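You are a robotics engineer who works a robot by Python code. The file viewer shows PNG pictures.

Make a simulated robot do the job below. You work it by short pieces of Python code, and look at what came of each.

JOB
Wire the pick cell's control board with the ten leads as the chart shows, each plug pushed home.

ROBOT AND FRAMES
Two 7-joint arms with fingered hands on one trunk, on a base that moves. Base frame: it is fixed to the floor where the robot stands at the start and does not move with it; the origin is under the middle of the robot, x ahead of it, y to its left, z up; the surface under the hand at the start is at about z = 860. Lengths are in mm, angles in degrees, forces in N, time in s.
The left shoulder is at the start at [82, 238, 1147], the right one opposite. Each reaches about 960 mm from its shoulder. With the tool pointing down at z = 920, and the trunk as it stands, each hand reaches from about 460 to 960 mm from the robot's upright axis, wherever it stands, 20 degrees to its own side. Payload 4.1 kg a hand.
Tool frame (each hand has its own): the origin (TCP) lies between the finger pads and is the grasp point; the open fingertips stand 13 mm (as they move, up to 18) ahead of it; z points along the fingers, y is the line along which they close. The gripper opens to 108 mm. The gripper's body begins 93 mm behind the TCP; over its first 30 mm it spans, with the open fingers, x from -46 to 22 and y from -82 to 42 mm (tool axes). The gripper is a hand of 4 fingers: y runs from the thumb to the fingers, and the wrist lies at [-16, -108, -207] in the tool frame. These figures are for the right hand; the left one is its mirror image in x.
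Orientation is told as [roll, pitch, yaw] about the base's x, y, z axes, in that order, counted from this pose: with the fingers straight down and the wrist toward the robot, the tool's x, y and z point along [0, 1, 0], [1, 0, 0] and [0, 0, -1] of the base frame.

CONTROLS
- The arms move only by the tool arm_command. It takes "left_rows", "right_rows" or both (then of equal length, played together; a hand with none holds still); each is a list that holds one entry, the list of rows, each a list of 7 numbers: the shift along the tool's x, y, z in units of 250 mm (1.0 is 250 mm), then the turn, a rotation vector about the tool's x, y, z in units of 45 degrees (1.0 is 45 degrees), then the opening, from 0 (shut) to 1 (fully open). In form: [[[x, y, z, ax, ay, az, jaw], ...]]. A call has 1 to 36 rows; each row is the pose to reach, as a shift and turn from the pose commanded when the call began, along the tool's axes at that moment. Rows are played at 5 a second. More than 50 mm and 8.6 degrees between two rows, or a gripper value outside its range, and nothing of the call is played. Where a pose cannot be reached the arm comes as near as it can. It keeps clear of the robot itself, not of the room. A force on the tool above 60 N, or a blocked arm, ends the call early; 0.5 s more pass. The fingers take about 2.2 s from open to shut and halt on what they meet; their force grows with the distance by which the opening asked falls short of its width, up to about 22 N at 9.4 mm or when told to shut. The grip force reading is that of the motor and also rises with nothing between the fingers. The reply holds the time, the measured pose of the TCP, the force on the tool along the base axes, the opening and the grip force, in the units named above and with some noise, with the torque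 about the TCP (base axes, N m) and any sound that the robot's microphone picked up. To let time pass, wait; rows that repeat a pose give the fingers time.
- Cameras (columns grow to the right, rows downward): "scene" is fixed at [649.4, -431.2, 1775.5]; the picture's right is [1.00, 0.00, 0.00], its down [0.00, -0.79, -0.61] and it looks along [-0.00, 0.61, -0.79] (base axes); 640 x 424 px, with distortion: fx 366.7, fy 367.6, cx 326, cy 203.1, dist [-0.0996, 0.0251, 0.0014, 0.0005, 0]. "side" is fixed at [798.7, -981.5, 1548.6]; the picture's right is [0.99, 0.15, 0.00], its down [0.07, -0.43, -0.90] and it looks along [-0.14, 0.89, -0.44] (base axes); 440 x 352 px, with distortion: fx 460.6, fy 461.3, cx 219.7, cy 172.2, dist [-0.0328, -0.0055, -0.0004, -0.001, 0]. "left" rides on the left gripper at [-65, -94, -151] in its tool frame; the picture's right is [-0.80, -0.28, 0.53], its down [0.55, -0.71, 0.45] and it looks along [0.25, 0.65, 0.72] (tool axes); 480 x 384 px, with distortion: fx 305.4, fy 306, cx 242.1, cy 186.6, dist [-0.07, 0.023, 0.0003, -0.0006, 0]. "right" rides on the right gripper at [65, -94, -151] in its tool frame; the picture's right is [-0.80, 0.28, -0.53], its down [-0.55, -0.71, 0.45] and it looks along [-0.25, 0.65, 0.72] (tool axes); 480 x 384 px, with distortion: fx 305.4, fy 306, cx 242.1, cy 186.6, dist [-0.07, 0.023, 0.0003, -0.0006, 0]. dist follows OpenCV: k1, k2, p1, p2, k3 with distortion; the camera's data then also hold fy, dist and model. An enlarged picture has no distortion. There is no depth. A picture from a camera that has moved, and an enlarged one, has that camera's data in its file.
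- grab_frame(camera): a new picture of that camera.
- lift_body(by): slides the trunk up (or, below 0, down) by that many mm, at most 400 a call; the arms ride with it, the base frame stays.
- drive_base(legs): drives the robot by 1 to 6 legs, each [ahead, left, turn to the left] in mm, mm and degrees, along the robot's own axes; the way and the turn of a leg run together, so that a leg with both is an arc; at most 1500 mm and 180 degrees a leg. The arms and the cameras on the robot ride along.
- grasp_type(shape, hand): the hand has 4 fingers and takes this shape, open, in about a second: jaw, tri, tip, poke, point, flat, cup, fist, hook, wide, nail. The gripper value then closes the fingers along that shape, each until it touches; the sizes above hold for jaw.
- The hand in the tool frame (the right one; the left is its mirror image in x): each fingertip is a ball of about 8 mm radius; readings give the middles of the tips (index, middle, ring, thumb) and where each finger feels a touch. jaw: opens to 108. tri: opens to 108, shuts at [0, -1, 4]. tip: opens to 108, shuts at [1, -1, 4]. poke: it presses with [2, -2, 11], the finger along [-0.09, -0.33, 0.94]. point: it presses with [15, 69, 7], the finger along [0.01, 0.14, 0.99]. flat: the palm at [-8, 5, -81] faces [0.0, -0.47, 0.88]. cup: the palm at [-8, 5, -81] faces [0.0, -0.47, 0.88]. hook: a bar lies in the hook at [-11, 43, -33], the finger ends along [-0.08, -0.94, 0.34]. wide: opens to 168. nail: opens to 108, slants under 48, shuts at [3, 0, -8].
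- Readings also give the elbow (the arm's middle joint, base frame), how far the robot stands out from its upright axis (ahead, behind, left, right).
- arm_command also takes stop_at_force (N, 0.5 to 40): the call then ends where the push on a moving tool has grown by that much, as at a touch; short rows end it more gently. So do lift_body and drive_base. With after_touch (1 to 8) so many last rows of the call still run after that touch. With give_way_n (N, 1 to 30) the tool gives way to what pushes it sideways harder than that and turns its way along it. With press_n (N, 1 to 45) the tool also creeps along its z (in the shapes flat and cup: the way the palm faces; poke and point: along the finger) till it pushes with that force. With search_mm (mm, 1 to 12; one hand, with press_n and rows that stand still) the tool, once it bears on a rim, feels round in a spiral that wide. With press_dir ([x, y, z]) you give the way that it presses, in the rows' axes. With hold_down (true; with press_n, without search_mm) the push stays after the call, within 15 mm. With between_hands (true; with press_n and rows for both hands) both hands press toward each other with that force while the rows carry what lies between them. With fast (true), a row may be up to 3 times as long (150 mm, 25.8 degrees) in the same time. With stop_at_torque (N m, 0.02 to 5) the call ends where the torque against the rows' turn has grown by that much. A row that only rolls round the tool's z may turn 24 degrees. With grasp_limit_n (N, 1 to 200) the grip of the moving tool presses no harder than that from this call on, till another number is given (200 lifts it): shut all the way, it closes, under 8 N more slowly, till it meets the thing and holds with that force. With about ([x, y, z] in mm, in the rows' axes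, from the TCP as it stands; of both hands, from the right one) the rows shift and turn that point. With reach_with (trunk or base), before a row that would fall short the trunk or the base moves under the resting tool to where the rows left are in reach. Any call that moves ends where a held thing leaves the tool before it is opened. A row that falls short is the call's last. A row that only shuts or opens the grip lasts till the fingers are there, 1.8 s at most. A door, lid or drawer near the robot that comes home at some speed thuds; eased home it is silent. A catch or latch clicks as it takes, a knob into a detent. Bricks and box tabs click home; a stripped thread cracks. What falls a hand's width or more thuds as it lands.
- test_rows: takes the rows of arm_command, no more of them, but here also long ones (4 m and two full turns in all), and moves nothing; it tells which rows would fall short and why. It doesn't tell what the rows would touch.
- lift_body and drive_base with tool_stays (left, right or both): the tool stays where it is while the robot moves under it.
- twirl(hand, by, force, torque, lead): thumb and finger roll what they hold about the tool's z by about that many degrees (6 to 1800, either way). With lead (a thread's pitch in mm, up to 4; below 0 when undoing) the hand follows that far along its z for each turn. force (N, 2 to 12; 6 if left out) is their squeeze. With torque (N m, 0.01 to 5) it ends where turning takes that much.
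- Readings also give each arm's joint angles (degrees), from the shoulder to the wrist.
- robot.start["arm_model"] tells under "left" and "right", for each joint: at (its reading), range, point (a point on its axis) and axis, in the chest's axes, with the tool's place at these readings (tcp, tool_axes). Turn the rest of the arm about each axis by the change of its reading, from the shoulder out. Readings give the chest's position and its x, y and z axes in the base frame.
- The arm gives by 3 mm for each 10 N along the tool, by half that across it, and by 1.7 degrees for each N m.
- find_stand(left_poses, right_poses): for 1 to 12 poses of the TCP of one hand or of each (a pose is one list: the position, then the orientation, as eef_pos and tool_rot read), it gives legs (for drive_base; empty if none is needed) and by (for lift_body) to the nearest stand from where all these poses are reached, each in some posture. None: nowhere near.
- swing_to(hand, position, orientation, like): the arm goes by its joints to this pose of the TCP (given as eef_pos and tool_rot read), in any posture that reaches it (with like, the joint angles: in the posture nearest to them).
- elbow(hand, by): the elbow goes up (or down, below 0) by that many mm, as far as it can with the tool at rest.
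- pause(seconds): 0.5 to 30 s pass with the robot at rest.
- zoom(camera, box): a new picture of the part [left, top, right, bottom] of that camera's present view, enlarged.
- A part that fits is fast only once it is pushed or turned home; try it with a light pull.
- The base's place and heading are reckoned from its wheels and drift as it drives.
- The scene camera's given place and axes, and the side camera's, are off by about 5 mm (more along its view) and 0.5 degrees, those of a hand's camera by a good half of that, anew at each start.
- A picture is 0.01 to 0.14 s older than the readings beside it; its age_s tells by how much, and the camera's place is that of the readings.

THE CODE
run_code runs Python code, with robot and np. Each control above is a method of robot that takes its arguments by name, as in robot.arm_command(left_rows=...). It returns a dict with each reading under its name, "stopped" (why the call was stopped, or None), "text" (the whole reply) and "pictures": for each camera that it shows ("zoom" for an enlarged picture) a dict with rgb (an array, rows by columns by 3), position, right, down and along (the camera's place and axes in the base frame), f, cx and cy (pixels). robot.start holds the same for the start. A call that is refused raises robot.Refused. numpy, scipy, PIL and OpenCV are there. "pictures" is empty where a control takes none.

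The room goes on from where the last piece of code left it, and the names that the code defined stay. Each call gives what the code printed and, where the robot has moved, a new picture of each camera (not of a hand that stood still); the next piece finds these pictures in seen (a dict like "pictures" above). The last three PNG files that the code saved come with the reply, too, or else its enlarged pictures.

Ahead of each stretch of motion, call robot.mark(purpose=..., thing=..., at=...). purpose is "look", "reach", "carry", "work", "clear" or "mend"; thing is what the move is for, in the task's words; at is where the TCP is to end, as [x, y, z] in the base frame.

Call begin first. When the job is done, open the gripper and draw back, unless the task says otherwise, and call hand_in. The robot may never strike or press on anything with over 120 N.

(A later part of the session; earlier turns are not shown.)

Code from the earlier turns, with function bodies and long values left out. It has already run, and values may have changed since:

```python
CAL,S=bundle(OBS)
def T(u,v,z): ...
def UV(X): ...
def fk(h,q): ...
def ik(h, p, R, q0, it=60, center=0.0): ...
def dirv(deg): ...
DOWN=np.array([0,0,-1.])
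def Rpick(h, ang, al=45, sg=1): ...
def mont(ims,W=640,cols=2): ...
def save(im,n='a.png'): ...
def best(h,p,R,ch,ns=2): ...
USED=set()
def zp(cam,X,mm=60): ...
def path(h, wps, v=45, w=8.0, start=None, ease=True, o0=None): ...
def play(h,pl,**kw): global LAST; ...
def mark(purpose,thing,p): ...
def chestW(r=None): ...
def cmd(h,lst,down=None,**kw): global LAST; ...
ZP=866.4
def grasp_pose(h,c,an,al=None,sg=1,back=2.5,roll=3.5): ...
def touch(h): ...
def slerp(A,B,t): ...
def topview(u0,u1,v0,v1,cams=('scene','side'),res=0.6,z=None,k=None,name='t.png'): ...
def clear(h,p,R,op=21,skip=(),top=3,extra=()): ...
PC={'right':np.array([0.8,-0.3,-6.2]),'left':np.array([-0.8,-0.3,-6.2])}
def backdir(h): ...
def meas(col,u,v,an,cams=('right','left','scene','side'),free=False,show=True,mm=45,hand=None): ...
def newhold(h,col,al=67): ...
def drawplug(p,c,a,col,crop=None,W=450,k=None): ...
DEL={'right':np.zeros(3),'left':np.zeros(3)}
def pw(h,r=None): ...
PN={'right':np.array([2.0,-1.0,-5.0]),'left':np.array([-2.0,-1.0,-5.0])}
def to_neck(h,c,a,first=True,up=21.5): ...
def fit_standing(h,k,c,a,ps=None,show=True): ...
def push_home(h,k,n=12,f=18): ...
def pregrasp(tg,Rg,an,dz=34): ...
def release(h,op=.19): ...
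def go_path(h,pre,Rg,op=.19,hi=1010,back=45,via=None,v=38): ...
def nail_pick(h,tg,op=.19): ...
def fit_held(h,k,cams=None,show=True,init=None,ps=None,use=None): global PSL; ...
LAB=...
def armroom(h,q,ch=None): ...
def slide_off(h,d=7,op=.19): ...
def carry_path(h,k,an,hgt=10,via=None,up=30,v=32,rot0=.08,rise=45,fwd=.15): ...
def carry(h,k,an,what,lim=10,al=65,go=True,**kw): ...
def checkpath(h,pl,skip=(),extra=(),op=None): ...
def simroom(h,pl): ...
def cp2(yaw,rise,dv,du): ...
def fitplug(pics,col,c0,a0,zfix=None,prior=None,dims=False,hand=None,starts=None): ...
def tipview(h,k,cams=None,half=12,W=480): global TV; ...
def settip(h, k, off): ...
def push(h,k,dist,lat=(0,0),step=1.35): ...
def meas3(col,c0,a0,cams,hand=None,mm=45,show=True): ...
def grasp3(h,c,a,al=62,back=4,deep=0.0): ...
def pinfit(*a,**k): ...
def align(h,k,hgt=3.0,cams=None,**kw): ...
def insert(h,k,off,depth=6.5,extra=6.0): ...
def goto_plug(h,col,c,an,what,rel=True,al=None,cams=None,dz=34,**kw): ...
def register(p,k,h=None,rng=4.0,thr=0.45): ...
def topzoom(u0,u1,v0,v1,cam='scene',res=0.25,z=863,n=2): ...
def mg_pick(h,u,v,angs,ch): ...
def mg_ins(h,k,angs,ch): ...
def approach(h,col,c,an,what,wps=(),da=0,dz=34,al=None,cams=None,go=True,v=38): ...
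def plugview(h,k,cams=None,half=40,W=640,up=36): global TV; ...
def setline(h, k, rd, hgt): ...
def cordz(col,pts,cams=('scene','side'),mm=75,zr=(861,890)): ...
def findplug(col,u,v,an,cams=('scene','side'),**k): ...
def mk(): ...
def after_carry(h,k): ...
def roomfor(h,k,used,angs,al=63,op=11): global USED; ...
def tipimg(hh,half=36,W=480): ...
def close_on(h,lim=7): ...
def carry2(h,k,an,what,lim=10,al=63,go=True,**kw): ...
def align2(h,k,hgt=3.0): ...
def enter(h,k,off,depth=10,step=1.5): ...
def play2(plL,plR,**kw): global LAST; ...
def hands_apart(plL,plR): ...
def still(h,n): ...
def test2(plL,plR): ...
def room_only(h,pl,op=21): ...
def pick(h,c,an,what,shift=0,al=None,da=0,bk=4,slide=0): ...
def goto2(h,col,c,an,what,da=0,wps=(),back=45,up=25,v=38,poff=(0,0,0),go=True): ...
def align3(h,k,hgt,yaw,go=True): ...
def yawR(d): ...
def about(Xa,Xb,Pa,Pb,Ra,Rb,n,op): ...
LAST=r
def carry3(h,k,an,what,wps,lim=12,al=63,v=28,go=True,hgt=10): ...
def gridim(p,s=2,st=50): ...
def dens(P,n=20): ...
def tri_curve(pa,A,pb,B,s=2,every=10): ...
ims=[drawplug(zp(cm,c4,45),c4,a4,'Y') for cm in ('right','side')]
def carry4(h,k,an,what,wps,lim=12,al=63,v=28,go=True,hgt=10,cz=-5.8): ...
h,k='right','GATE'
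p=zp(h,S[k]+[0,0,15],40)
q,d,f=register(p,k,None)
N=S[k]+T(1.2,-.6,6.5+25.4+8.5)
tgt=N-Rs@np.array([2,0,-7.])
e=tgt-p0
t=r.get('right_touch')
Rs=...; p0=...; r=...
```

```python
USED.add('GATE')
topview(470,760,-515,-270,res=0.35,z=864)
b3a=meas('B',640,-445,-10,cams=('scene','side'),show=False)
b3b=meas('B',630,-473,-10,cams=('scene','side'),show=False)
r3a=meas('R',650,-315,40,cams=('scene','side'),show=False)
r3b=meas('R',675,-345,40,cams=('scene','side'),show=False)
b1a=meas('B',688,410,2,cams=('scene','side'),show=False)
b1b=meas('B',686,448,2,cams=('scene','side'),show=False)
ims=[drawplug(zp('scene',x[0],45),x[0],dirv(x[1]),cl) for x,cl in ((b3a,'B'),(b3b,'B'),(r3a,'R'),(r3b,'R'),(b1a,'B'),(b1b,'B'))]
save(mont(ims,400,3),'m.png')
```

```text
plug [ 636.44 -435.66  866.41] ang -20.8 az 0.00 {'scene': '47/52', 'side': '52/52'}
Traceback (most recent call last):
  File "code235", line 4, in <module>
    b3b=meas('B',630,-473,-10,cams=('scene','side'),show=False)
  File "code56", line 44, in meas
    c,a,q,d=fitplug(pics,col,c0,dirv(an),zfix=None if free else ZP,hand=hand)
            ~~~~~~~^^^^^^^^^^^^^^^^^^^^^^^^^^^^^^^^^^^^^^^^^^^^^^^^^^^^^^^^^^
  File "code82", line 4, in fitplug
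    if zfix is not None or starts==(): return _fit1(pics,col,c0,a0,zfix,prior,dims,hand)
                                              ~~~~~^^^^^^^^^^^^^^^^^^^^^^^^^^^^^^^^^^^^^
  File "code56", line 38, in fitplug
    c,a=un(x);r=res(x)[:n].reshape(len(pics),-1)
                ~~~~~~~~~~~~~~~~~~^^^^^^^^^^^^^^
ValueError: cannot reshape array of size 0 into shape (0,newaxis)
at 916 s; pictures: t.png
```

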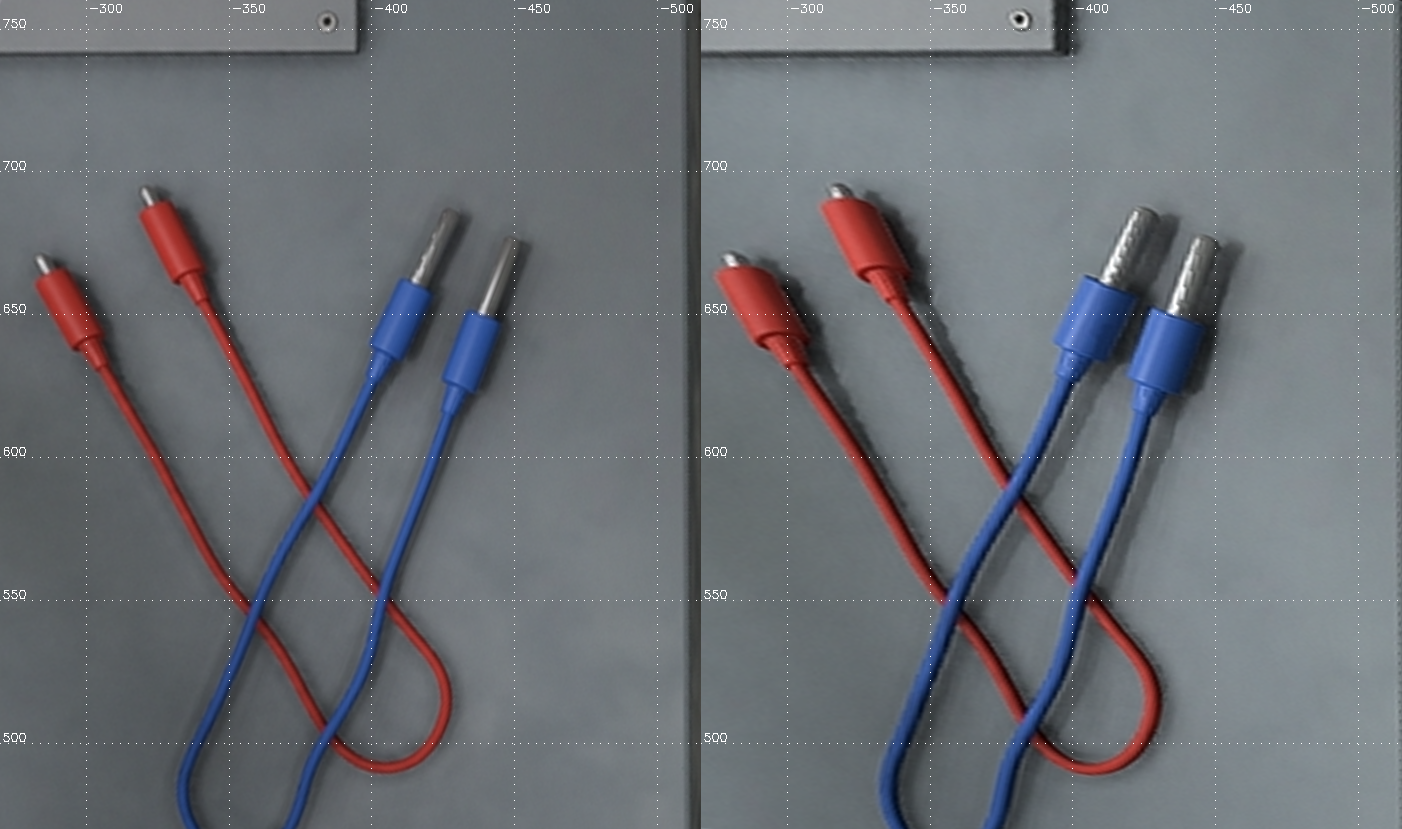

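```python
b3a=meas('B',648,-411,-21,cams=('scene','side'),show=False)
b3b=meas('B',636,-436,-21,cams=('scene','side'),show=False)
r3a=meas('R',651,-294,26,cams=('scene','side'),show=False)
r3b=meas('R',675,-330,26,cams=('scene','side'),show=False)
b1a=meas('B',688,410,2,cams=('scene',),show=False)
b1b=meas('B',686,448,2,cams=('scene',),show=False)
U=set(USED)
print('R OUT_B thumb nb',roomfor('right','OUT_B',U,[-30,-25,-20,-14]))
print('R OUT_B both',roomfor('right','OUT_B',U|{'OUT_A'},[-20,-17,-14,-10,-5]))
print('R OUT_A index nb',roomfor('right','OUT_A',U,[0,5,10,15]))
print('L OUT_A thumb nb',roomfor('left','OUT_A',U,[14,20,25,30]))
print('L OUT_A both',roomfor('left','OUT_A',U|{'OUT_B'},[5,10,14,17,20]))
print('L OUT_B index nb',roomfor('left','OUT_B',U,[-15,-10,-5,0]))
print('L OUT_B both',roomfor('left','OUT_B',U|{'OUT_A'},[5,10,14,17,20]))
for yaw in (-21,-10,0,10,20,30,40):
    tg,Rg=grasp_pose('right',T(636,-436,ZP),yaw,roll=1.0,back=4);tg2,Rg2=grasp_pose('right',T(590,-450,ZP),yaw,roll=1.0,back=4);b=best('right',tg,Rg,chestW(),ns=4);b2=best('right',tg2,Rg2,chestW(),ns=4)
    print(yaw,round(b[0]),None if b[1] is None else np.round(b[1]).astype(int),round(b2[0]))
```

```text
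plug [ 647.49 -411.13  866.41] ang -25.9 az -0.00 {'scene': '49/52', 'side': '50/52'}
plug [ 636.54 -435.57  866.38] ang -20.8 az 0.00 {'scene': '48/52', 'side': '52/52'}
plug [ 651.1  -295.66  866.41] ang 30.2 az -0.00 {'scene': '46/52', 'side': '49/52'}
plug [ 674.44 -331.6   866.43] ang 27.1 az -0.00 {'scene': '48/52', 'side': '48/52'}
plug [686.74 413.2  866.4 ] ang 6.5 az -0.00 {'scene': '48/52'}
plug [682.42 450.79 866.4 ] ang 6.3 az -0.00 {'scene': '45/52'}
R OUT_B thumb nb [(-30, 12.5, 'OUT_C', 'th1', 57), (-25, 9.2, 'OUT_C', 'th1', 59), (-20, 5.9, 'OUT_C', 'th1', 59), (-14, 2.0, 'OUT_C', 'th1', 61)]
R OUT_B both [(-20, -4.0, 'OUT_A', 'idx1', 59), (-17, -3.1, 'OUT_A', 'idx1', 60), (-14, -2.0, 'OUT_A', 'idx1', 61), (-10, -0.7, 'OUT_C', 'th1', 63), (-5, -4.0, 'OUT_C', 'th1', 64)]
R OUT_A index nb [(0, 4.6, 'IN_B', 'idx1', 59), (5, 7.3, 'IN_B', 'idx1', 55), (10, 10.0, 'IN_B', 'idx1', 58), (15, 12.7, 'IN_B', 'idx1', 60)]
L OUT_A thumb nb [(14, 1.7, 'IN_B', 'th1', 47), (20, 5.7, 'IN_B', 'th1', 45), (25, 8.9, 'IN_B', 'th1', 43), (30, 12.2, 'IN_B', 'th1', 40)]
L OUT_A both [(5, -4.3, 'IN_B', 'th1', 50), (10, -1.0, 'IN_B', 'th1', 48), (14, -1.9, 'OUT_B', 'idx1', 47), (17, -3.0, 'OUT_B', 'idx1', 46), (20, -3.9, 'OUT_B', 'idx1', 45)]
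L OUT_B index nb [(-15, 12.9, 'OUT_C', 'idx1', 45), (-10, 10.2, 'OUT_C', 'idx1', 43), (-5, 7.5, 'OUT_C', 'idx1', 45), (0, 4.8, 'OUT_C', 'idx1', 45)]
L OUT_B both [(5, -4.4, 'OUT_A', 'th1', 44), (10, -1.0, 'OUT_A', 'th1', 43), (14, -1.9, 'OUT_C', 'idx1', 41), (17, -3.0, 'OUT_C', 'idx1', 40), (20, -3.9, 'OUT_C', 'idx1', 39)]
-21 17 [ 15  -6   1  89 -50 -94 118] 16
-10 23 [ 11   1  -6  95 -41 -92 113] 23
0 26 [  8   8 -11 100 -32 -89 109] 26
10 29 [  5  15 -16 104 -24 -86 107] 30
20 34 [  4  23 -19 107 -16 -81 104] 32
30 36 [  2  13  -7 108 -14 -72  81] 30
40 35 [  1  18  -8 109  -4 -68  75] 28
at 916 s; pictures: 1746_zoom.png, 1748_zoom.png, 1750_zoom.png
```

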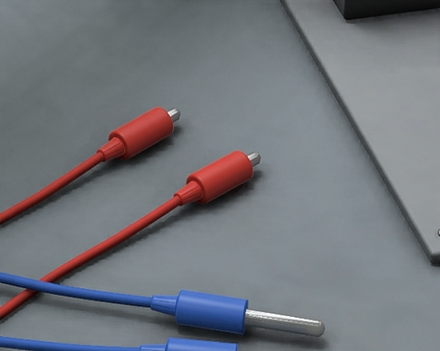

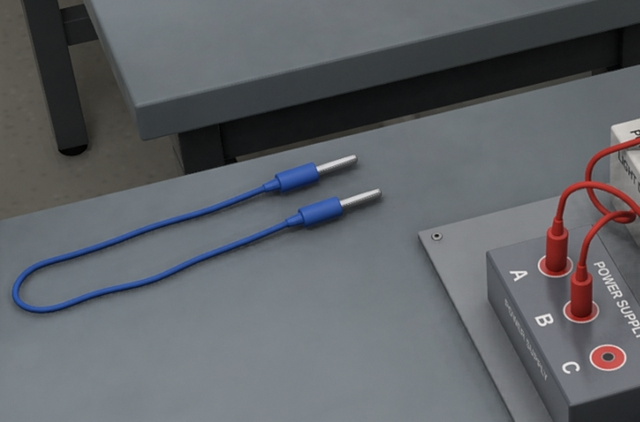

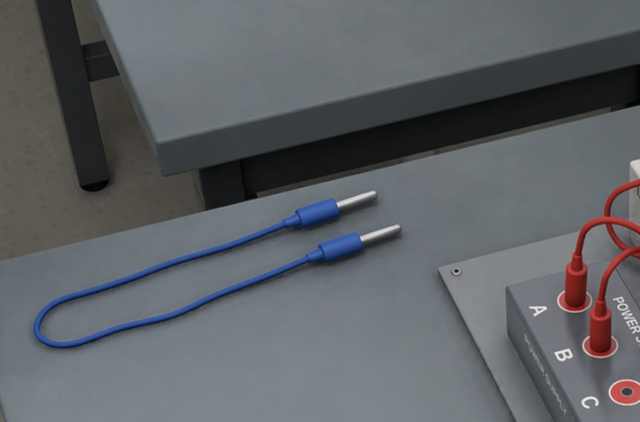

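```python
h='right'
pts,_=cordz('B',[(603,-423),(590,-418),(603,-389)])
cp=T(603,-422.8,ZP)
tgc,Rgc=grasp_pose(h,cp,-5,roll=1.0,back=0)
print('room at cord',clear(h,tgc,Rgc,op=13,top=4,extra=[b3a,b3b,r3b]))
prec=tgc+[0,0,28]-dirv(-5)*8
def mkp():
    p0,Rs=pw(h)
    w=[(p0+backdir(h)*50+[0,0,8],Rs,.19),(p0+backdir(h)*110+[0,0,55],slerp(Rs,Rgc,.1),.19),(T(700,-120,1040),slerp(Rs,Rgc,.4),.16),(T(630,-320,990),slerp(Rs,Rgc,.8),.13),(prec+[0,0,30]+T(0,12,0),slerp(Rs,Rgc,.97),.12),(prec,Rgc,.12)]
    return path(h,w,v=40,w=8,o0=.19)
pl=mkp();checkpath(h,pl[1:]);simroom(h,pl);print(UV(backdir(h)))
```

```text
(603, -423) [ 602.  -423.   865.6] z range 864.0 867.0 15.5
(590, -418) [ 588.2 -418.   865.2] z range 864.5 866.0 17.0
(603, -389) [ 601.6 -389.   865.9] z range 865.0 867.0 15.1
room at cord [(4.6, 'table', 'th1'), (13.7, 'plug1', 'idx0'), (22.2, 'plug0', 'th0'), (67.1, 'plug2', 'th1')]
rows 24 least room [((32.6, 'table', 'th1'), 23), ((33.6, 'AC_Tn', 'th2'), 0)] | every row is in reach
arm room ((91, 'AC'), 0, 31, 0) least margin 3 end q [  97   35 -144  104 -120   63   29]
[-1.   -0.06 -0.  ]
at 916 s; pictures: scene, side, 1752_zoom.png, 1754_zoom.png
```

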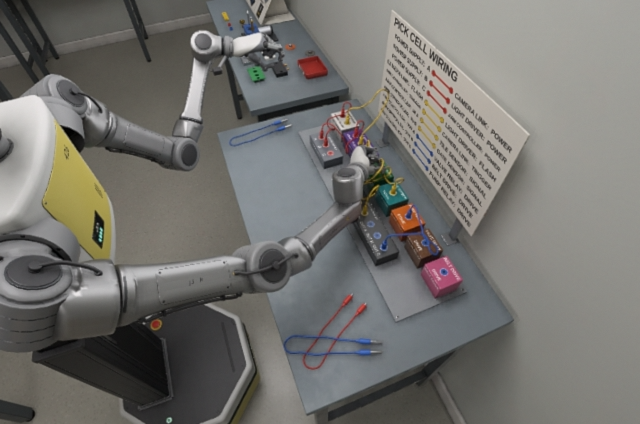

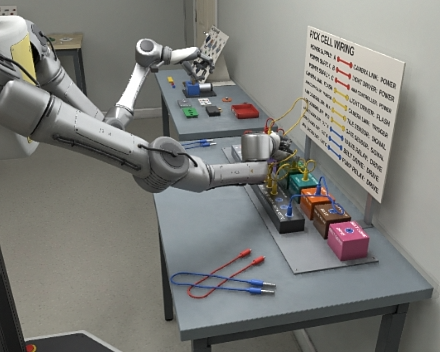

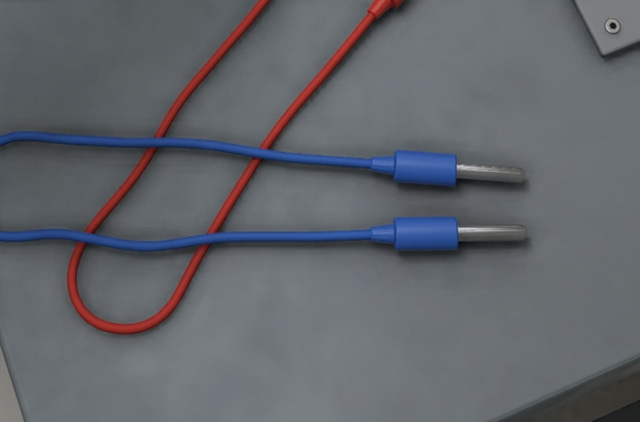

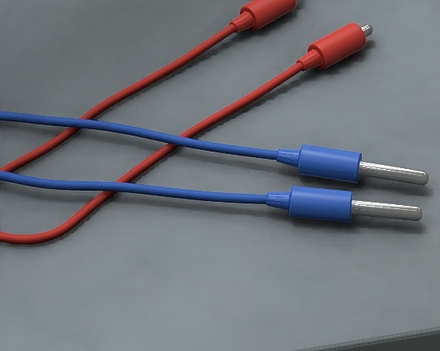

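```python
print(PC)
cA,aA=b3a
yw=8
cpin=cA+dirv(aA)*33            # point on the pin
Rn=grasp_pose(h,cA,yw,roll=1.0,back=0)[1]
# index tip (open .19) is at tool [1.3,18,-7.5]
itip=cpin-dirv(aA+90)*12.5;itip[2]=860.3+9.5
pn=itip-Rn@np.array([1.3,18,-7.5]);print(UV(itip),UV(pn),clear(h,pn,Rn,top=5,extra=[b3a,b3b,r3b]))
b=best(h,pn+[0,0,100],Rn,chestW(),ns=4);print(b)
b2=best(h,pn,Rn,chestW(),ns=4);print(b2,armroom(h,b2[1]))
```

```text
{'right': array([ 0.8, -0.3, -6.2]), 'left': array([-0.8, -0.3, -6.2])}
[ 671.73 -436.78  869.8 ] [ 671.56 -418.51  862.88] [(1.4, 'plug1', 'ring1'), (2.5, 'plug0', 'th0'), (4.5, 'table', 'th1'), (27.9, 'plug2', 'th1'), (62.8, 'plate', 'th0')]
(np.float64(21.366635358616698), array([ 17.65,  -1.63,   0.19, 105.49, -35.65, -92.29,  85.55]))
(np.float64(28.438464910584713), array([ 11.22,  12.94, -16.5 ,  96.75, -25.35, -86.56, 109.34])) ((81, 'table'), array([ 229., -392.,  952.]))
at 916 s; pictures: none, as the robot has not moved
```

```python
cpin=cA+dirv(aA)*35
for al in (62,68,72):
  for yw in (-8,0):
    tgp,Rp=grasp_pose(h,cpin,yw,al=al,roll=1.0,back=0)
    print(al,yw,UV(tgp).round(1),clear(h,tgp,Rp,op=13,top=4,extra=[b3a,b3b,r3b]),clear(h,tgp+dirv(50)*40+[0,0,1.5],Rp,op=4,top=3,extra=[(T(0,0,0),0),b3b,r3b]),round(best(h,tgp,Rp,chestW(),ns=4)[0]))
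def swingsim(h,q0,q1,n=14,op=21):
    c,A=chestW();out=[]
    for t in np.linspace(0,1,n):
        q=np.array(q0)*(1-t)+np.array(q1)*t;p,R,_,_=fk(h,q);p=c+A@p;R=A@R
        out.append((UV(p).round().tolist(),clear(h,p,R,op=op,top=1)[0],armroom(h,q)[0]))
    for o in out: print(o)
tgp,Rp=grasp_pose(h,cpin,-3,al=68,roll=1.0,back=0)
p0,Rs=pw(h);p1=p0+backdir(h)*125+[0,0,75]
c_,A_=chestW();q1=ik(h,A_.T@(p1-c_),A_.T@Rs,LAST['right_joint angles'],it=30,center=0.0)[0];q2=best(h,tgp+[0,0,70],Rp,chestW(),ns=4)[1];print(q1.round(),q2.round())
swingsim(h,q1,q2)
```

```text
62 -8 [ 681.1 -426.9  863. ] [(0.4, 'plug1', 'ring1'), (4.6, 'table', 'th1'), (5.0, 'plug0', 'ring2'), (36.0, 'plug2', 'th1')] [(6.1, 'table', 'th1'), (13.2, 'plug1', 'ring1'), (22.0, 'plug2', 'th1')] 24
62 0 [ 681.2 -426.6  863. ] [(1.4, 'plug1', 'ring1'), (4.6, 'table', 'th1'), (8.1, 'plug0', 'ring2'), (36.1, 'plug2', 'th1')] [(6.1, 'table', 'th1'), (10.4, 'plug1', 'ring1'), (20.4, 'plug2', 'th1')] 26
68 -8 [ 680.5 -426.8  862.8] [(4.6, 'plug1', 'ring1'), (5.4, 'table', 'th1'), (8.8, 'plug0', 'ring2'), (36.4, 'plug2', 'th1')] [(6.9, 'table', 'th1'), (16.2, 'plug1', 'ring1'), (22.7, 'plug2', 'th1')] 18
68 0 [ 680.6 -426.6  862.8] [(5.4, 'table', 'th1'), (5.8, 'plug1', 'ring1'), (8.3, 'plug0', 'th0'), (36.3, 'plug2', 'th1')] [(6.9, 'table', 'th1'), (14.0, 'plug1', 'ring1'), (21.0, 'plug2', 'th1')] 21
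72 -8 [ 680.1 -426.8  862.8] [(5.9, 'table', 'th1'), (7.0, 'plug1', 'ring1'), (10.2, 'plug0', 'th0'), (36.7, 'plug2', 'th1')] [(7.3, 'table', 'th1'), (18.5, 'plug1', 'ring1'), (23.2, 'plug2', 'th1')] 17
72 0 [ 680.1 -426.6  862.8] [(5.9, 'table', 'th1'), (8.3, 'plug0', 'th0'), (8.7, 'plug1', 'ring1'), (36.4, 'plug2', 'th1')] [(7.3, 'table', 'th1'), (16.7, 'plug1', 'ring1'), (21.4, 'plug2', 'th1')] 20
[  86.   27. -114.   84.  -30.  -33.   66.] [ 23.  -6.   6.  93. -44. -94.  91.]
([782.0, 33.0, 1033.0], (84.2, 'AC_Tn', 'th0'), (204, 'AC'))
([763.0, 82.0, 1063.0], (99.0, 'table', 'idx0'), (211, 'table'))
([753.0, 113.0, 1100.0], (99.0, 'table', 'idx0'), (226, 'table'))
([751.0, 126.0, 1139.0], (99.0, 'table', 'idx0'), (245, 'table'))
([757.0, 120.0, 1176.0], (99.0, 'table', 'idx0'), (251, 'table'))
([772.0, 96.0, 1205.0], (99.0, 'table', 'idx0'), (222, 'table'))
([790.0, 54.0, 1222.0], (99.0, 'table', 'idx0'), (194, 'table'))
([809.0, -2.0, 1224.0], (99.0, 'table', 'idx0'), (168, 'table'))
([823.0, -69.0, 1210.0], (99.0, 'table', 'idx0'), (144, 'table'))
([828.0, -143.0, 1178.0], (99.0, 'table', 'idx0'), (126, 'table'))
([819.0, -221.0, 1130.0], (99.0, 'table', 'idx0'), (113, 'table'))
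([793.0, -297.0, 1070.0], (99.0, 'table', 'idx0'), (109, 'table'))
([747.0, -367.0, 1003.0], (99.0, 'table', 'idx0'), (109, 'table'))
([681.0, -427.0, 933.0], (75.4, 'table', 'th1'), (104, 'table'))
at 916 s; pictures: none, as the robot has not moved
```

```python
tgp,Rp=grasp_pose(h,cpin,0,al=67,roll=1.0,back=0);prep=tgp+[0,0,30]-dirv(0)*6
R110=Rpick(h,115,55);R50=Rpick(h,50,64)
def mkp():
    p0,Rs=pw(h)
    w=[(p0+backdir(h)*50+[0,0,8],Rs,.19),(p0+backdir(h)*110+[0,0,60],slerp(Rs,R110,.15),.19),(T(715,-100,1040),R110,.16),(T(680,-290,990),R50,.13),(prep+[0,0,28]+T(0,12,0),slerp(R50,Rp,.9),.12),(prep,Rp,.12)]
    return path(h,w,v=40,w=8,o0=.19)
pl=mkp();checkpath(h,pl[1:],extra=[b3a,b3b,r3a,r3b]);simroom(h,pl)
```

```text
rows 31 least room [((21.4, 'plug0', 'th0'), 30), ((31.8, 'plug0', 'th0'), 29)] | ['right hand would fall short: row 30, 31 (row 30: joint 3, 5 at its end (1 is at the shoulder); short by 7.0 mm and 108.0 degrees; another posture of the arm reaches the last pose; with reach_with the robot looks for a place from which the rows are in reach)', 'right fingertips at the last pose, as now bent (base frame): [[783.0, -165.0, 894.0], [750.0, -169.0, 941.0], [730.0, -173.0, 942.0], [776.0, -152.0, 896.0]]']
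arm room ((91, 'AC'), 0, 31, 0) least margin 3 end q [ 48  55 -79 108  29 -97 169]
at 916 s; pictures: scene, side
```

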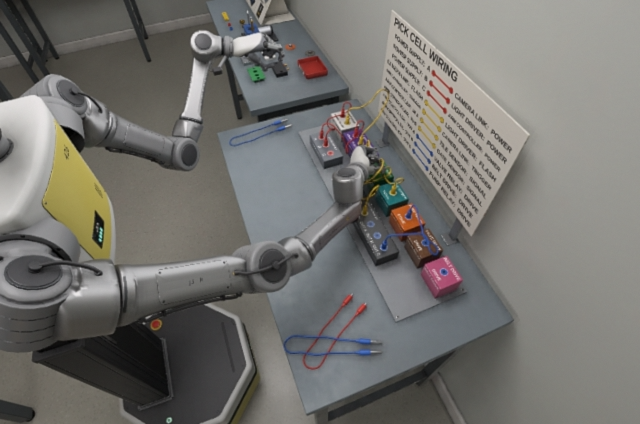

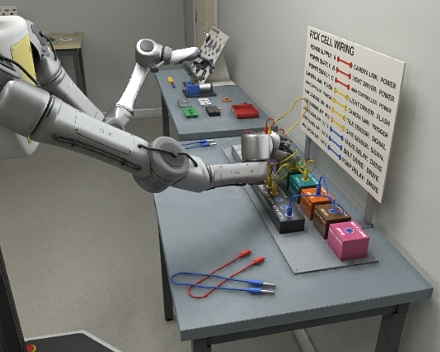

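```python
for yw in (-15,-5,5,15):
    tgp,Rp=grasp_pose(h,cpin,yw,al=67,roll=1.0,back=0);prep=tgp+[0,0,30]-dirv(0)*6
    p0,Rs=pw(h);Rm=slerp(Rs,grasp_pose(h,cpin,-30,al=67)[1],.5)
    w=[(p0+backdir(h)*50+[0,0,8],Rs,.19),(p0+backdir(h)*110+[0,0,60],slerp(Rs,Rm,.2),.19),(T(715,-120,1040),Rm,.16),(T(680,-310,990),slerp(Rm,Rp,.65),.13),(prep+[0,0,28]+T(0,12,0),slerp(Rm,Rp,.95),.12),(prep,Rp,.12),(tgp,Rp,.12),(tgp+dirv(50)*40,Rp,.12)]
    pl=path(h,w,v=45,w=8.5,o0=.19);print(yw);checkpath(h,pl[1:],extra=[b3b,r3a,r3b]);simroom(h,pl)
print(UV(Rm[:,2]),UV(Rm[:,1]),UV(Rm@np.array([-16,-108,-207])))
```

```text
-15
rows 24 least room [((4.6, 'plug0', 'ring1'), 21), ((5.3, 'table', 'th1'), 22)] | every row is in reach
arm room ((92, 'AC'), 0, 31, 0) least margin 7 end q [  90   30 -137   72  -96   62    0]
-5
rows 25 least room [((4.4, 'plug0', 'ring1'), 23), ((5.3, 'table', 'th1'), 24)] | every row is in reach
arm room ((92, 'AC'), 0, 31, 0) least margin 6 end q [  92   32 -138   77 -104   58   -1]
5
rows 26 least room [((4.3, 'plug0', 'ring1'), 24), ((5.3, 'table', 'th1'), 25)] | every row is in reach
arm room ((92, 'AC'), 0, 31, 0) least margin 6 end q [  93   33 -139   82 -113   54   -1]
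15
rows 26 least room [((5.3, 'table', 'th1'), 24), ((5.3, 'table', 'th1'), 25)] | every row is in reach
arm room ((92, 'AC'), 0, 31, 0) least margin 6 end q [  93   36 -139   86 -123   51   -1]
[ 0.61  0.25 -0.76] [-0.8   0.22 -0.57] [-39.03 -59.77 222.87]
at 916 s; pictures: scene, side
```

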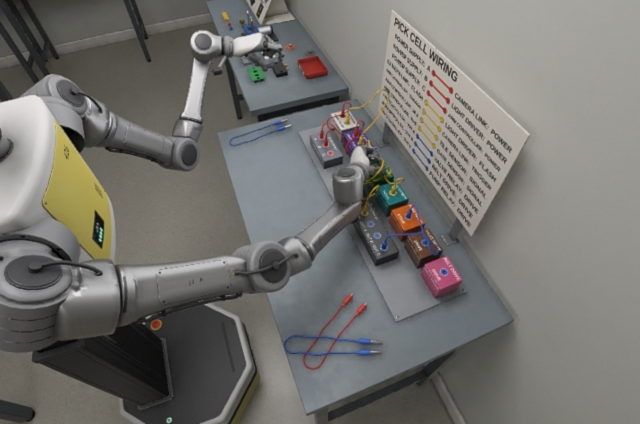

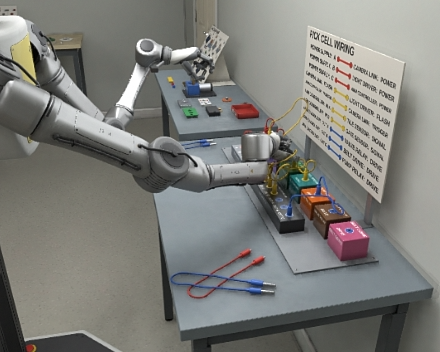

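```python
yw=-8
tgp,Rp=grasp_pose(h,cpin,yw,al=68,roll=1.0,back=0);prep=tgp+[0,0,26]-dirv(0)*5
def mkp():
    p0,Rs=pw(h);Rm=slerp(Rs,grasp_pose(h,cpin,-30,al=67)[1],.5)
    w=[(p0+backdir(h)*50+[0,0,6],Rs,.19),(p0+backdir(h)*110+[0,0,60],slerp(Rs,Rm,.2),.19),(T(715,-120,1040),Rm,.16),(T(680,-310,990),slerp(Rm,Rp,.65),.13),(prep+[0,0,28]+T(0,12,0),slerp(Rm,Rp,.95),.12),(prep,Rp,.12)]
    return path(h,w,v=38,w=8,o0=.19)
release(h)
pl=mkp();ok=checkpath(h,pl[1:],extra=[b3a,b3b,r3a,r3b]);simroom(h,pl)
if ok:
    mark('reach','pin of the near blue lead\'s left plug, to draw it clear of its twin',prep);play(h,pl)
    cA,aA=meas('B',647.5,-411,-26,cams=('right',),hand='right')
```

```text
right t=917.8 uvz=[907.54  40.23 958.46] F=[ 0.1 -0.6 -0.4] open=21.4 ff=0.1 q=[56, 4, -49, 34, -64, 9, 35] stop=None | right joints allow a turn about the tool's z of: [20.0, -60.0]
rows 25 least room [((19.6, 'plug0', 'th0'), 24), ((29.1, 'plug0', 'th0'), 23)] | every row is in reach
arm room ((91, 'AC'), 0, 31, 0) least margin 3 end q [  97   35 -144   86 -102   55    4]
right t=924.2 uvz=[ 676.89 -428.14  888.9 ] F=[-1.1 -0.1  0.5] open=12.9 ff=0.2 q=[87, 46, -123, 87, -114, 70, -2] stop=None | right joints allow a turn about the tool's z of: [360.0, -60.0]
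plug [ 644.46 -410.67  866.4 ] ang -27.6 az -0.00 {'right': '14/14'}
at 924 s; pictures: scene, right, side, m.png
```

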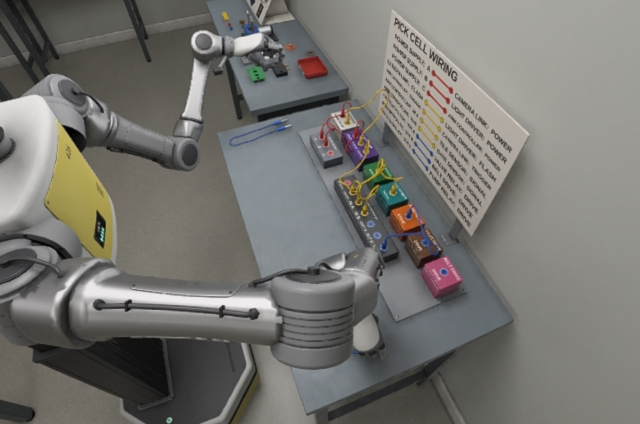

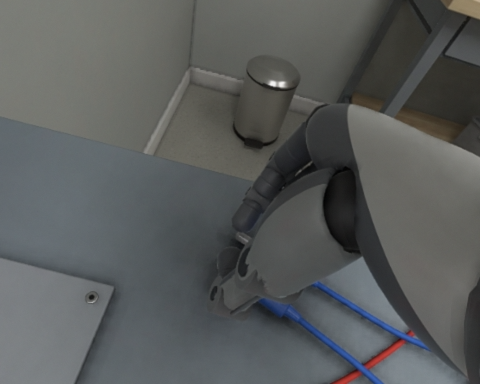

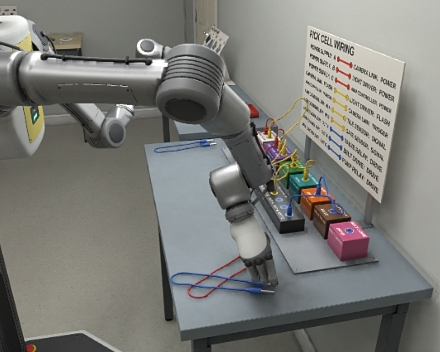

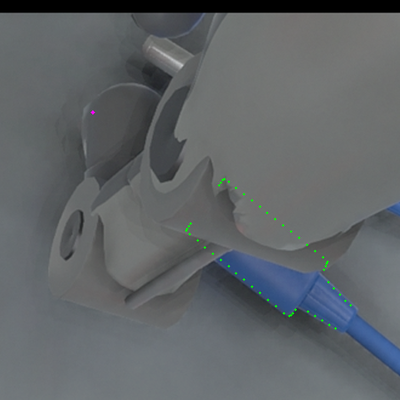

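```python
cA=T(645.3,-410.8,ZP);aA=-26.3;cpin=cA+dirv(aA)*35
tgp,Rp=grasp_pose(h,cpin,yw,al=68,roll=1.0,back=0);tgp=tgp-Rp[:,1]*1.0
mark('reach','pin of the near blue lead\'s left plug',tgp);p0,Rs=pw(h);op=.12
r=play(h,path(h,[(tgp+[0,0,13],Rp,op),(tgp+[0,0,3],Rp,op)],v=10,w=5,ease=False));e=tgp-pw(h)[0];print(UV(e))
r=cmd(h,[((0,0,min(e[2],0)*.5),op)]+[((0,0,min(e[2],0)*.8-.5),op)]*2,down=DOWN,press_n=2.5);touch(h);e=tgp-pw(h)[0];print('err',UV(e))
if e[2]>-2:
    r=cmd(h,[((0,0,0),0.0)]*3,down=DOWN,press_n=2,grasp_limit_n=6);touch(h)
save(mont([zp(cm,cpin,50)['rgb'] for cm in ('right','side')],600,2),'m.png')
```

```text
right t=925.2 uvz=[ 678.35 -426.02  866.8 ] F=[ 0.1 -0.1  0.2] open=12.9 ff=0.1 q=[85, 44, -123, 84, -116, 70, -1] stop=None | right joints allow a turn about the tool's z of: [360.0, -60.0]
[ 0.01  0.29 -3.94]
right t=926.4 uvz=[ 677.23 -425.59  860.6 ] F=[0.7 0.  2. ] open=12.7 ff=0.1 q=[84, 43, -123, 84, -116, 69, -1] stop=None | right_touch: [[-1.8, 25.1, -5.9], -, -, -] ; right joints allow a turn about the tool's z of: [360.0, -60.0]
tips [2.0, 13.7, -7.4] [0.7, -14.5, -8.8] touch [[-1.8, 25.1, -5.9], None, None, None]
err [ 1.13 -0.14  2.26]
right t=928.6 uvz=[ 676.72 -425.5   860.2 ] F=[0.6 1.1 3. ] open=0.0 ff=6.0 q=[84, 43, -123, 84, -116, 69, -1] stop=None | left_mean force: [-0.05, -0.08, 0.14] ; right_mean force: [0.55, 0.15, 2.67] ; right_touch: [[2.7, 2.7, -2.9], -, -, [-0.5, -2.3, -3.3]] ; right joints allow a turn about the tool's z of: [360.0, -60.0]
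tips [2.5, 6.7, -8.1] [2.2, -8.1, -9.0] touch [[2.7, 2.7, -2.9], None, None, [-0.5, -2.3, -3.3]]
at 929 s; pictures: scene, right, side, m.png
```

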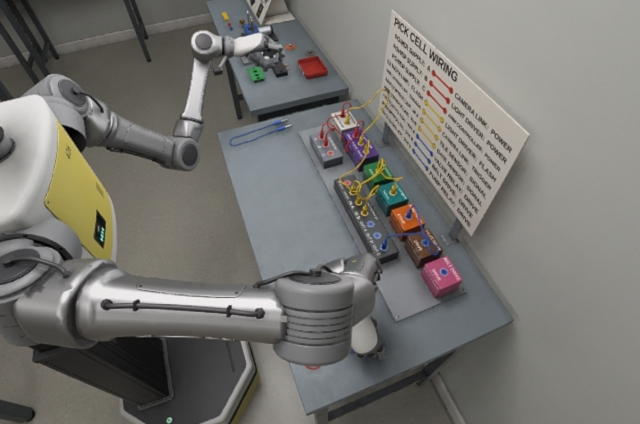

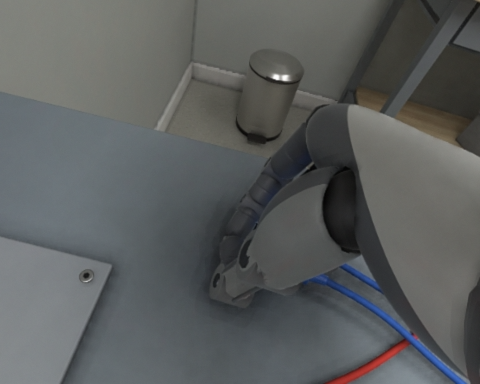

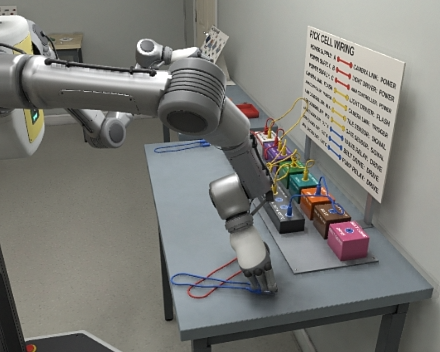

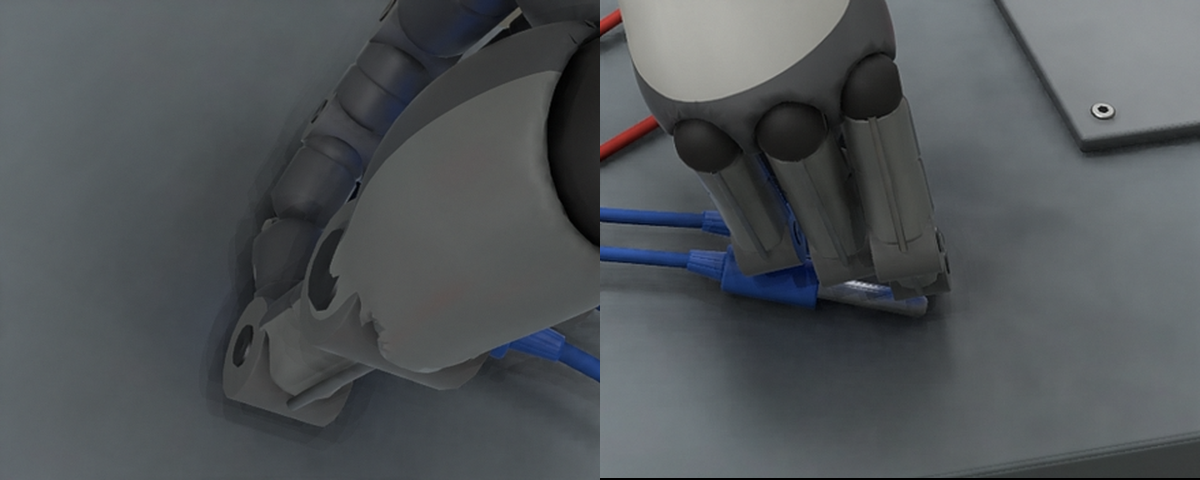

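```python
p0,Rs=pw(h);d=dirv(50)*41
mark('carry','left plug of the near blue lead, drawn clear of its twin',p0+d)
r=cmd(h,[((0,0,3.0),0.0)]+[(d*t+[0,0,4.0],0.0) for t in (.12,.3,.5,.7,.88,1.)]);touch(h)
cg=T(668,-399,ZP)
tg,Rg=grasp_pose(h,cg,-3,al=66,roll=1.0,back=4);pre=pregrasp(tg,Rg,-3,34);print(UV(pre))
mark('reach','left plug of the near blue lead (OUT A - valve relay)',pre)
p0,Rs=pw(h)
pl=[(p0,Rs,.1),(p0+[0,0,3],Rs,.17)]+path(h,[(p0+[0,0,22]+T(-6,0,0),Rs,.19),(pre,Rg,.19)],v=20,w=5,start=(p0+[0,0,3],Rs),o0=.17)
play(h,pl)
cA,aA=meas('B',668,-399,3,cams=('right',),hand='right')
```

```text
right t=930.5 uvz=[ 703.2  -393.89  865.  ] F=[0.3 0.9 0.1] open=0.0 ff=3.5 q=[84, 39, -121, 79, -113, 71, -4] stop=None | right_touch: [[1.5, 2.7, -1.3], -, -, [-0.5, -2.5, -2.5]] ; right joints allow a turn about the tool's z of: [360.0, -70.0]
tips [2.8, 6.8, -7.4] [2.1, -8.8, -8.0] touch [[1.5, 2.7, -1.3], None, None, [-0.5, -2.5, -2.5]]
[ 640.32 -397.74  896.91]
right t=933.3 uvz=[ 638.55 -397.69  895.1 ] F=[0.9 0.2 0. ] open=19.5 ff=0.0 q=[89, 45, -124, 98, -121, 74, 8] stop=None | right joints allow a turn about the tool's z of: [360.0, -60.0]
plug [ 667.56 -389.55  866.4 ] ang -7.8 az -0.00 {'right': '52/52'}
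at 933 s; pictures: scene, right, side, m.png
```

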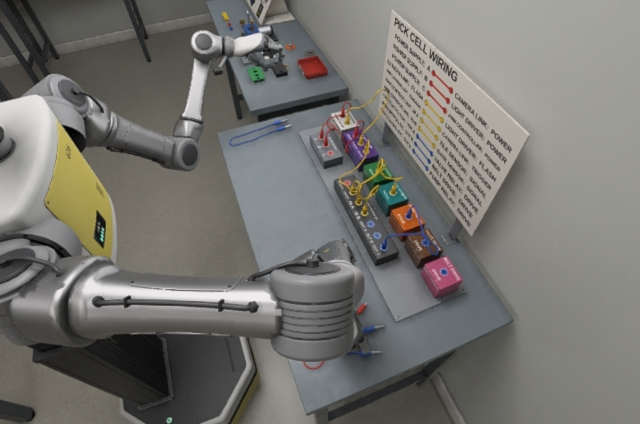

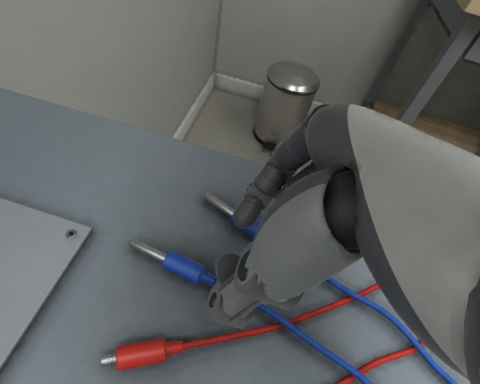

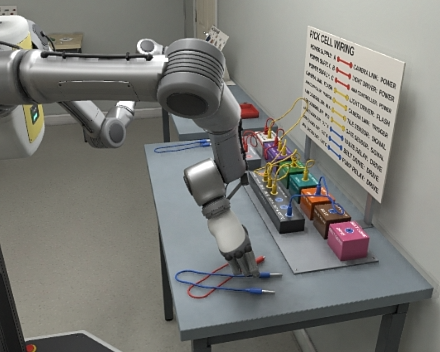

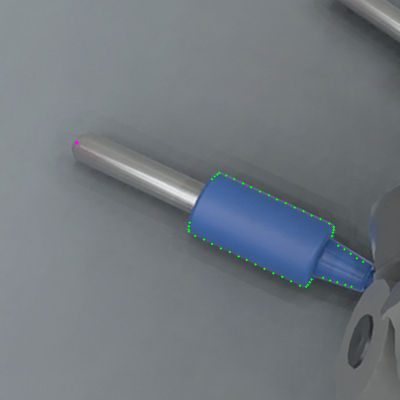

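```python
r3b_=meas('R',674,-332,27,cams=('right',),hand='right',show=False)
b3b=meas('B',636,-436,-21,cams=('side',),show=False)
cA3,aA3=meas3('B',cA,dirv(aA),('right','side'),hand='right',show=False)
ex=[b3b,r3b_,(r3b_[0]-dirv(27)*14-[0,0,3],27)]
for da in (-10,-5,0,5,10):
  for sh in (0,-2):
    tg,Rg=grasp_pose(h,cA,aA+da,al=63,roll=1.0,back=0);tg=tg-dirv(aA)*4-Rg[:,1]*sh
    print(da,sh,clear(h,tg,Rg,top=4,extra=ex))
```

```text
plug [ 671.07 -332.66  866.4 ] ang 27.1 az -0.00 {'right': '49/52'}
plug [ 636.98 -436.95  866.4 ] ang -21.0 az 0.00 {'side': '52/52'}
plug [ 669.93 -389.34  867.74] ang -9.1 az -0.06 {'right': '27/52', 'side': '22/48'}
-10 0 [(-2.4, 'plug1', 'th1'), (-0.3, 'plug2', 'th1'), (4.8, 'table', 'th1'), (8.4, 'plug0', 'mid1')]
-10 -2 [(-1.2, 'plug1', 'th1'), (0.7, 'plug2', 'th1'), (4.8, 'table', 'th1'), (7.1, 'plug0', 'mid1')]
-5 0 [(-3.3, 'plug1', 'th1'), (-1.5, 'plug2', 'th1'), (4.8, 'table', 'th1'), (6.5, 'plug0', 'mid1')]
-5 -2 [(-1.9, 'plug1', 'th1'), (-0.6, 'plug2', 'th1'), (4.8, 'table', 'th1'), (5.2, 'plug0', 'mid1')]
0 0 [(-3.2, 'plug1', 'th1'), (-2.4, 'plug2', 'th1'), (4.8, 'table', 'th1'), (5.3, 'plug0', 'mid1')]
0 -2 [(-1.7, 'plug1', 'th1'), (-1.5, 'plug2', 'th1'), (4.1, 'plug0', 'mid1'), (4.8, 'table', 'th1')]
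5 0 [(-3.1, 'plug2', 'th1'), (-1.9, 'plug1', 'th1'), (4.5, 'plug0', 'mid1'), (4.8, 'table', 'th1')]
5 -2 [(-2.3, 'plug2', 'th1'), (-0.5, 'plug1', 'th1'), (3.4, 'plug0', 'mid1'), (4.8, 'table', 'th1')]
10 0 [(-3.6, 'plug2', 'th1'), (0.2, 'plug1', 'th1'), (4.0, 'plug0', 'mid1'), (4.8, 'table', 'th1')]
10 -2 [(-2.8, 'plug2', 'th1'), (1.5, 'plug1', 'th1'), (3.0, 'plug0', 'mid1'), (4.8, 'table', 'th1')]
at 933 s; pictures: 1786_zoom.png, 1788_zoom.png, 1790_zoom.png
```

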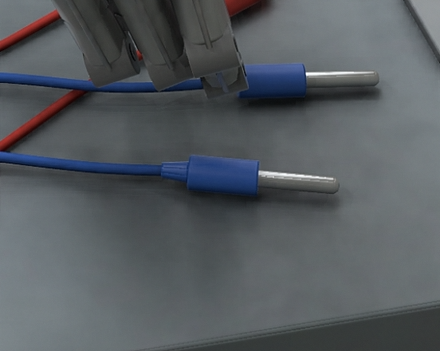

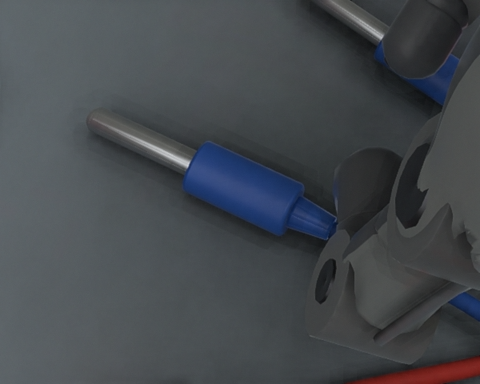

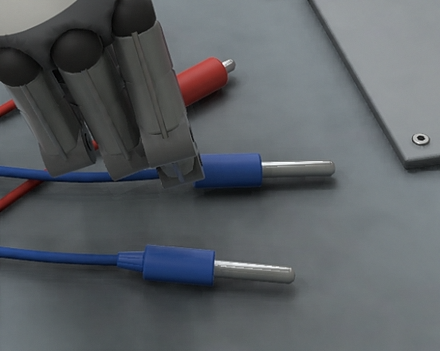

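```python
ok=pick(h,cA,aA,'left plug of the near blue lead (OUT A - valve relay)',shift=-3,al=63,da=-8,bk=3,slide=-4.5);print(ok)
p0,Rs=pw(h);X=p0+Rs@np.array([3,0,-5.])
save(mont([zp(cm,X,50)['rgb'] for cm in ('right','side')],600,2),'m.png')
```

```text
room [(4.8, 'table', 'th1'), (60.2, 'plate', 'th1'), (139.8, 'AC', 'th1')]
path room (7.3, 'table', 'th1')
right t=934.9 uvz=[ 665.96 -396.31  866.4 ] F=[ 0.1 -0.5  0.2] open=19.6 ff=0.1 q=[84, 40, -120, 85, -115, 77, 11] stop=None | right joints allow a turn about the tool's z of: [360.0, -80.0]
err [-1.45 -0.81 -3.44]
right t=935.9 uvz=[ 666.4  -397.12  860.8 ] F=[ 1.2 -0.2  3.4] open=20.1 ff=0.0 q=[83, 39, -120, 84, -115, 76, 11] stop=None | left_mean force: [-0.22, -0.17, -0.14] ; right_mean force: [0.36, -0.18, 3.22] ; right_touch: [[-2.8, 14.3, 0.3], -, -, [-3.9, -12.8, -1.1]] ; right joints allow a turn about the tool's z of: [360.0, -80.0]
tips [1.7, 17.6, -8.2] [-0.1, -18.5, -8.8] touch [[-2.8, 14.3, 0.3], None, None, [-3.9, -12.8, -1.1]]
err [-1.89  0.    2.16]
right t=937.2 uvz=[ 666.56 -396.43  860.7 ] F=[0.7 0.7 2.5] open=10.9 ff=2.8 q=[83, 39, -120, 84, -115, 76, 11] stop=None | left_mean force: [0.1, 0.08, 0.3] ; right_mean force: [0.41, 0.2, 2.25] ; right_touch: [[1.5, 6.8, -5.4], -, -, [0.0, -6.0, -6.2]] ; right joints allow a turn about the tool's z of: [360.0, -80.0]
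tips [3.0, 12.6, -7.8] [2.5, -11.1, -8.9] touch [[1.5, 6.8, -5.4], None, None, [0.0, -6.0, -6.2]]
True
at 937 s; pictures: scene, right, side, m.png
```

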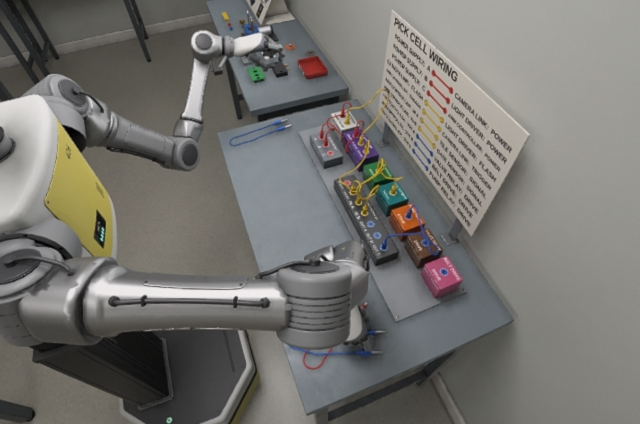

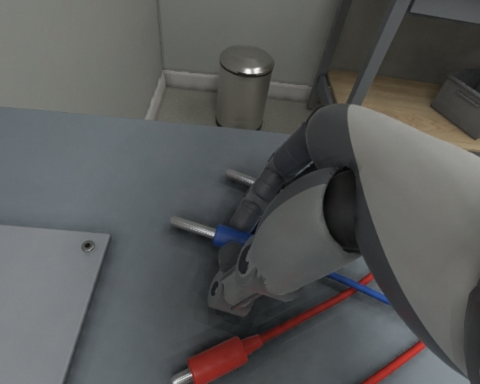

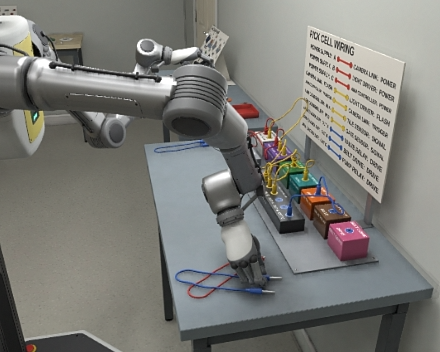

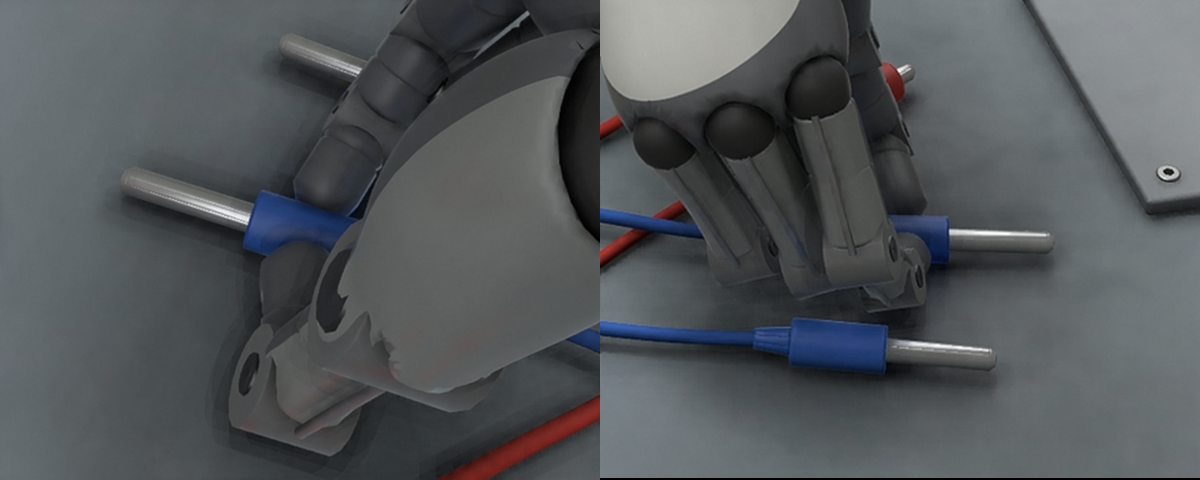

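```python
carry3('right','OUT_A',10,'first plug of the near blue lead',[(665,-392,925,.1),(668,-335,995,.5),(715,-195,1010,.9),(775,-132,992,1.0)],al=63,hgt=10)
```

```text
rows 28 least room [((22.1, 'IN_Bn', 'idx1'), 27), ((26.0, 'IN_Bn', 'idx1'), 26)] | every row is in reach
arm room ((116, 'table'), 0, 27, 0) least margin 27 end q [ 50  40 -71  77 -52   3  44]
right t=944.3 uvz=[ 798.55 -123.18  962.3 ] F=[ 0.2  0.2 -0.7] open=6.3 ff=5.4 q=[50, 41, -72, 78, -52, 2, 44] stop=None | right_touch: [[3.0, 5.8, -5.3], -, -, [1.4, -6.1, -7.0]] ; right joints allow a turn about the tool's z of: [70.0, -250.0]
tips [2.0, 10.5, -7.8] [2.5, -11.1, -8.9] touch [[3.0, 5.8, -5.3], None, None, [1.4, -6.1, -7.0]]
reg [ 0.74 -0.7   0.3 ] 0.09338500886328124
tip expected [-1.48 -2.46 11.78]
right right= [ 0.65 -0.76  0.  ] px/mm 8.0
side right= [ 0.94 -0.35 -0.  ] px/mm 8.0
at 945 s; pictures: scene, right, side, m.png
```

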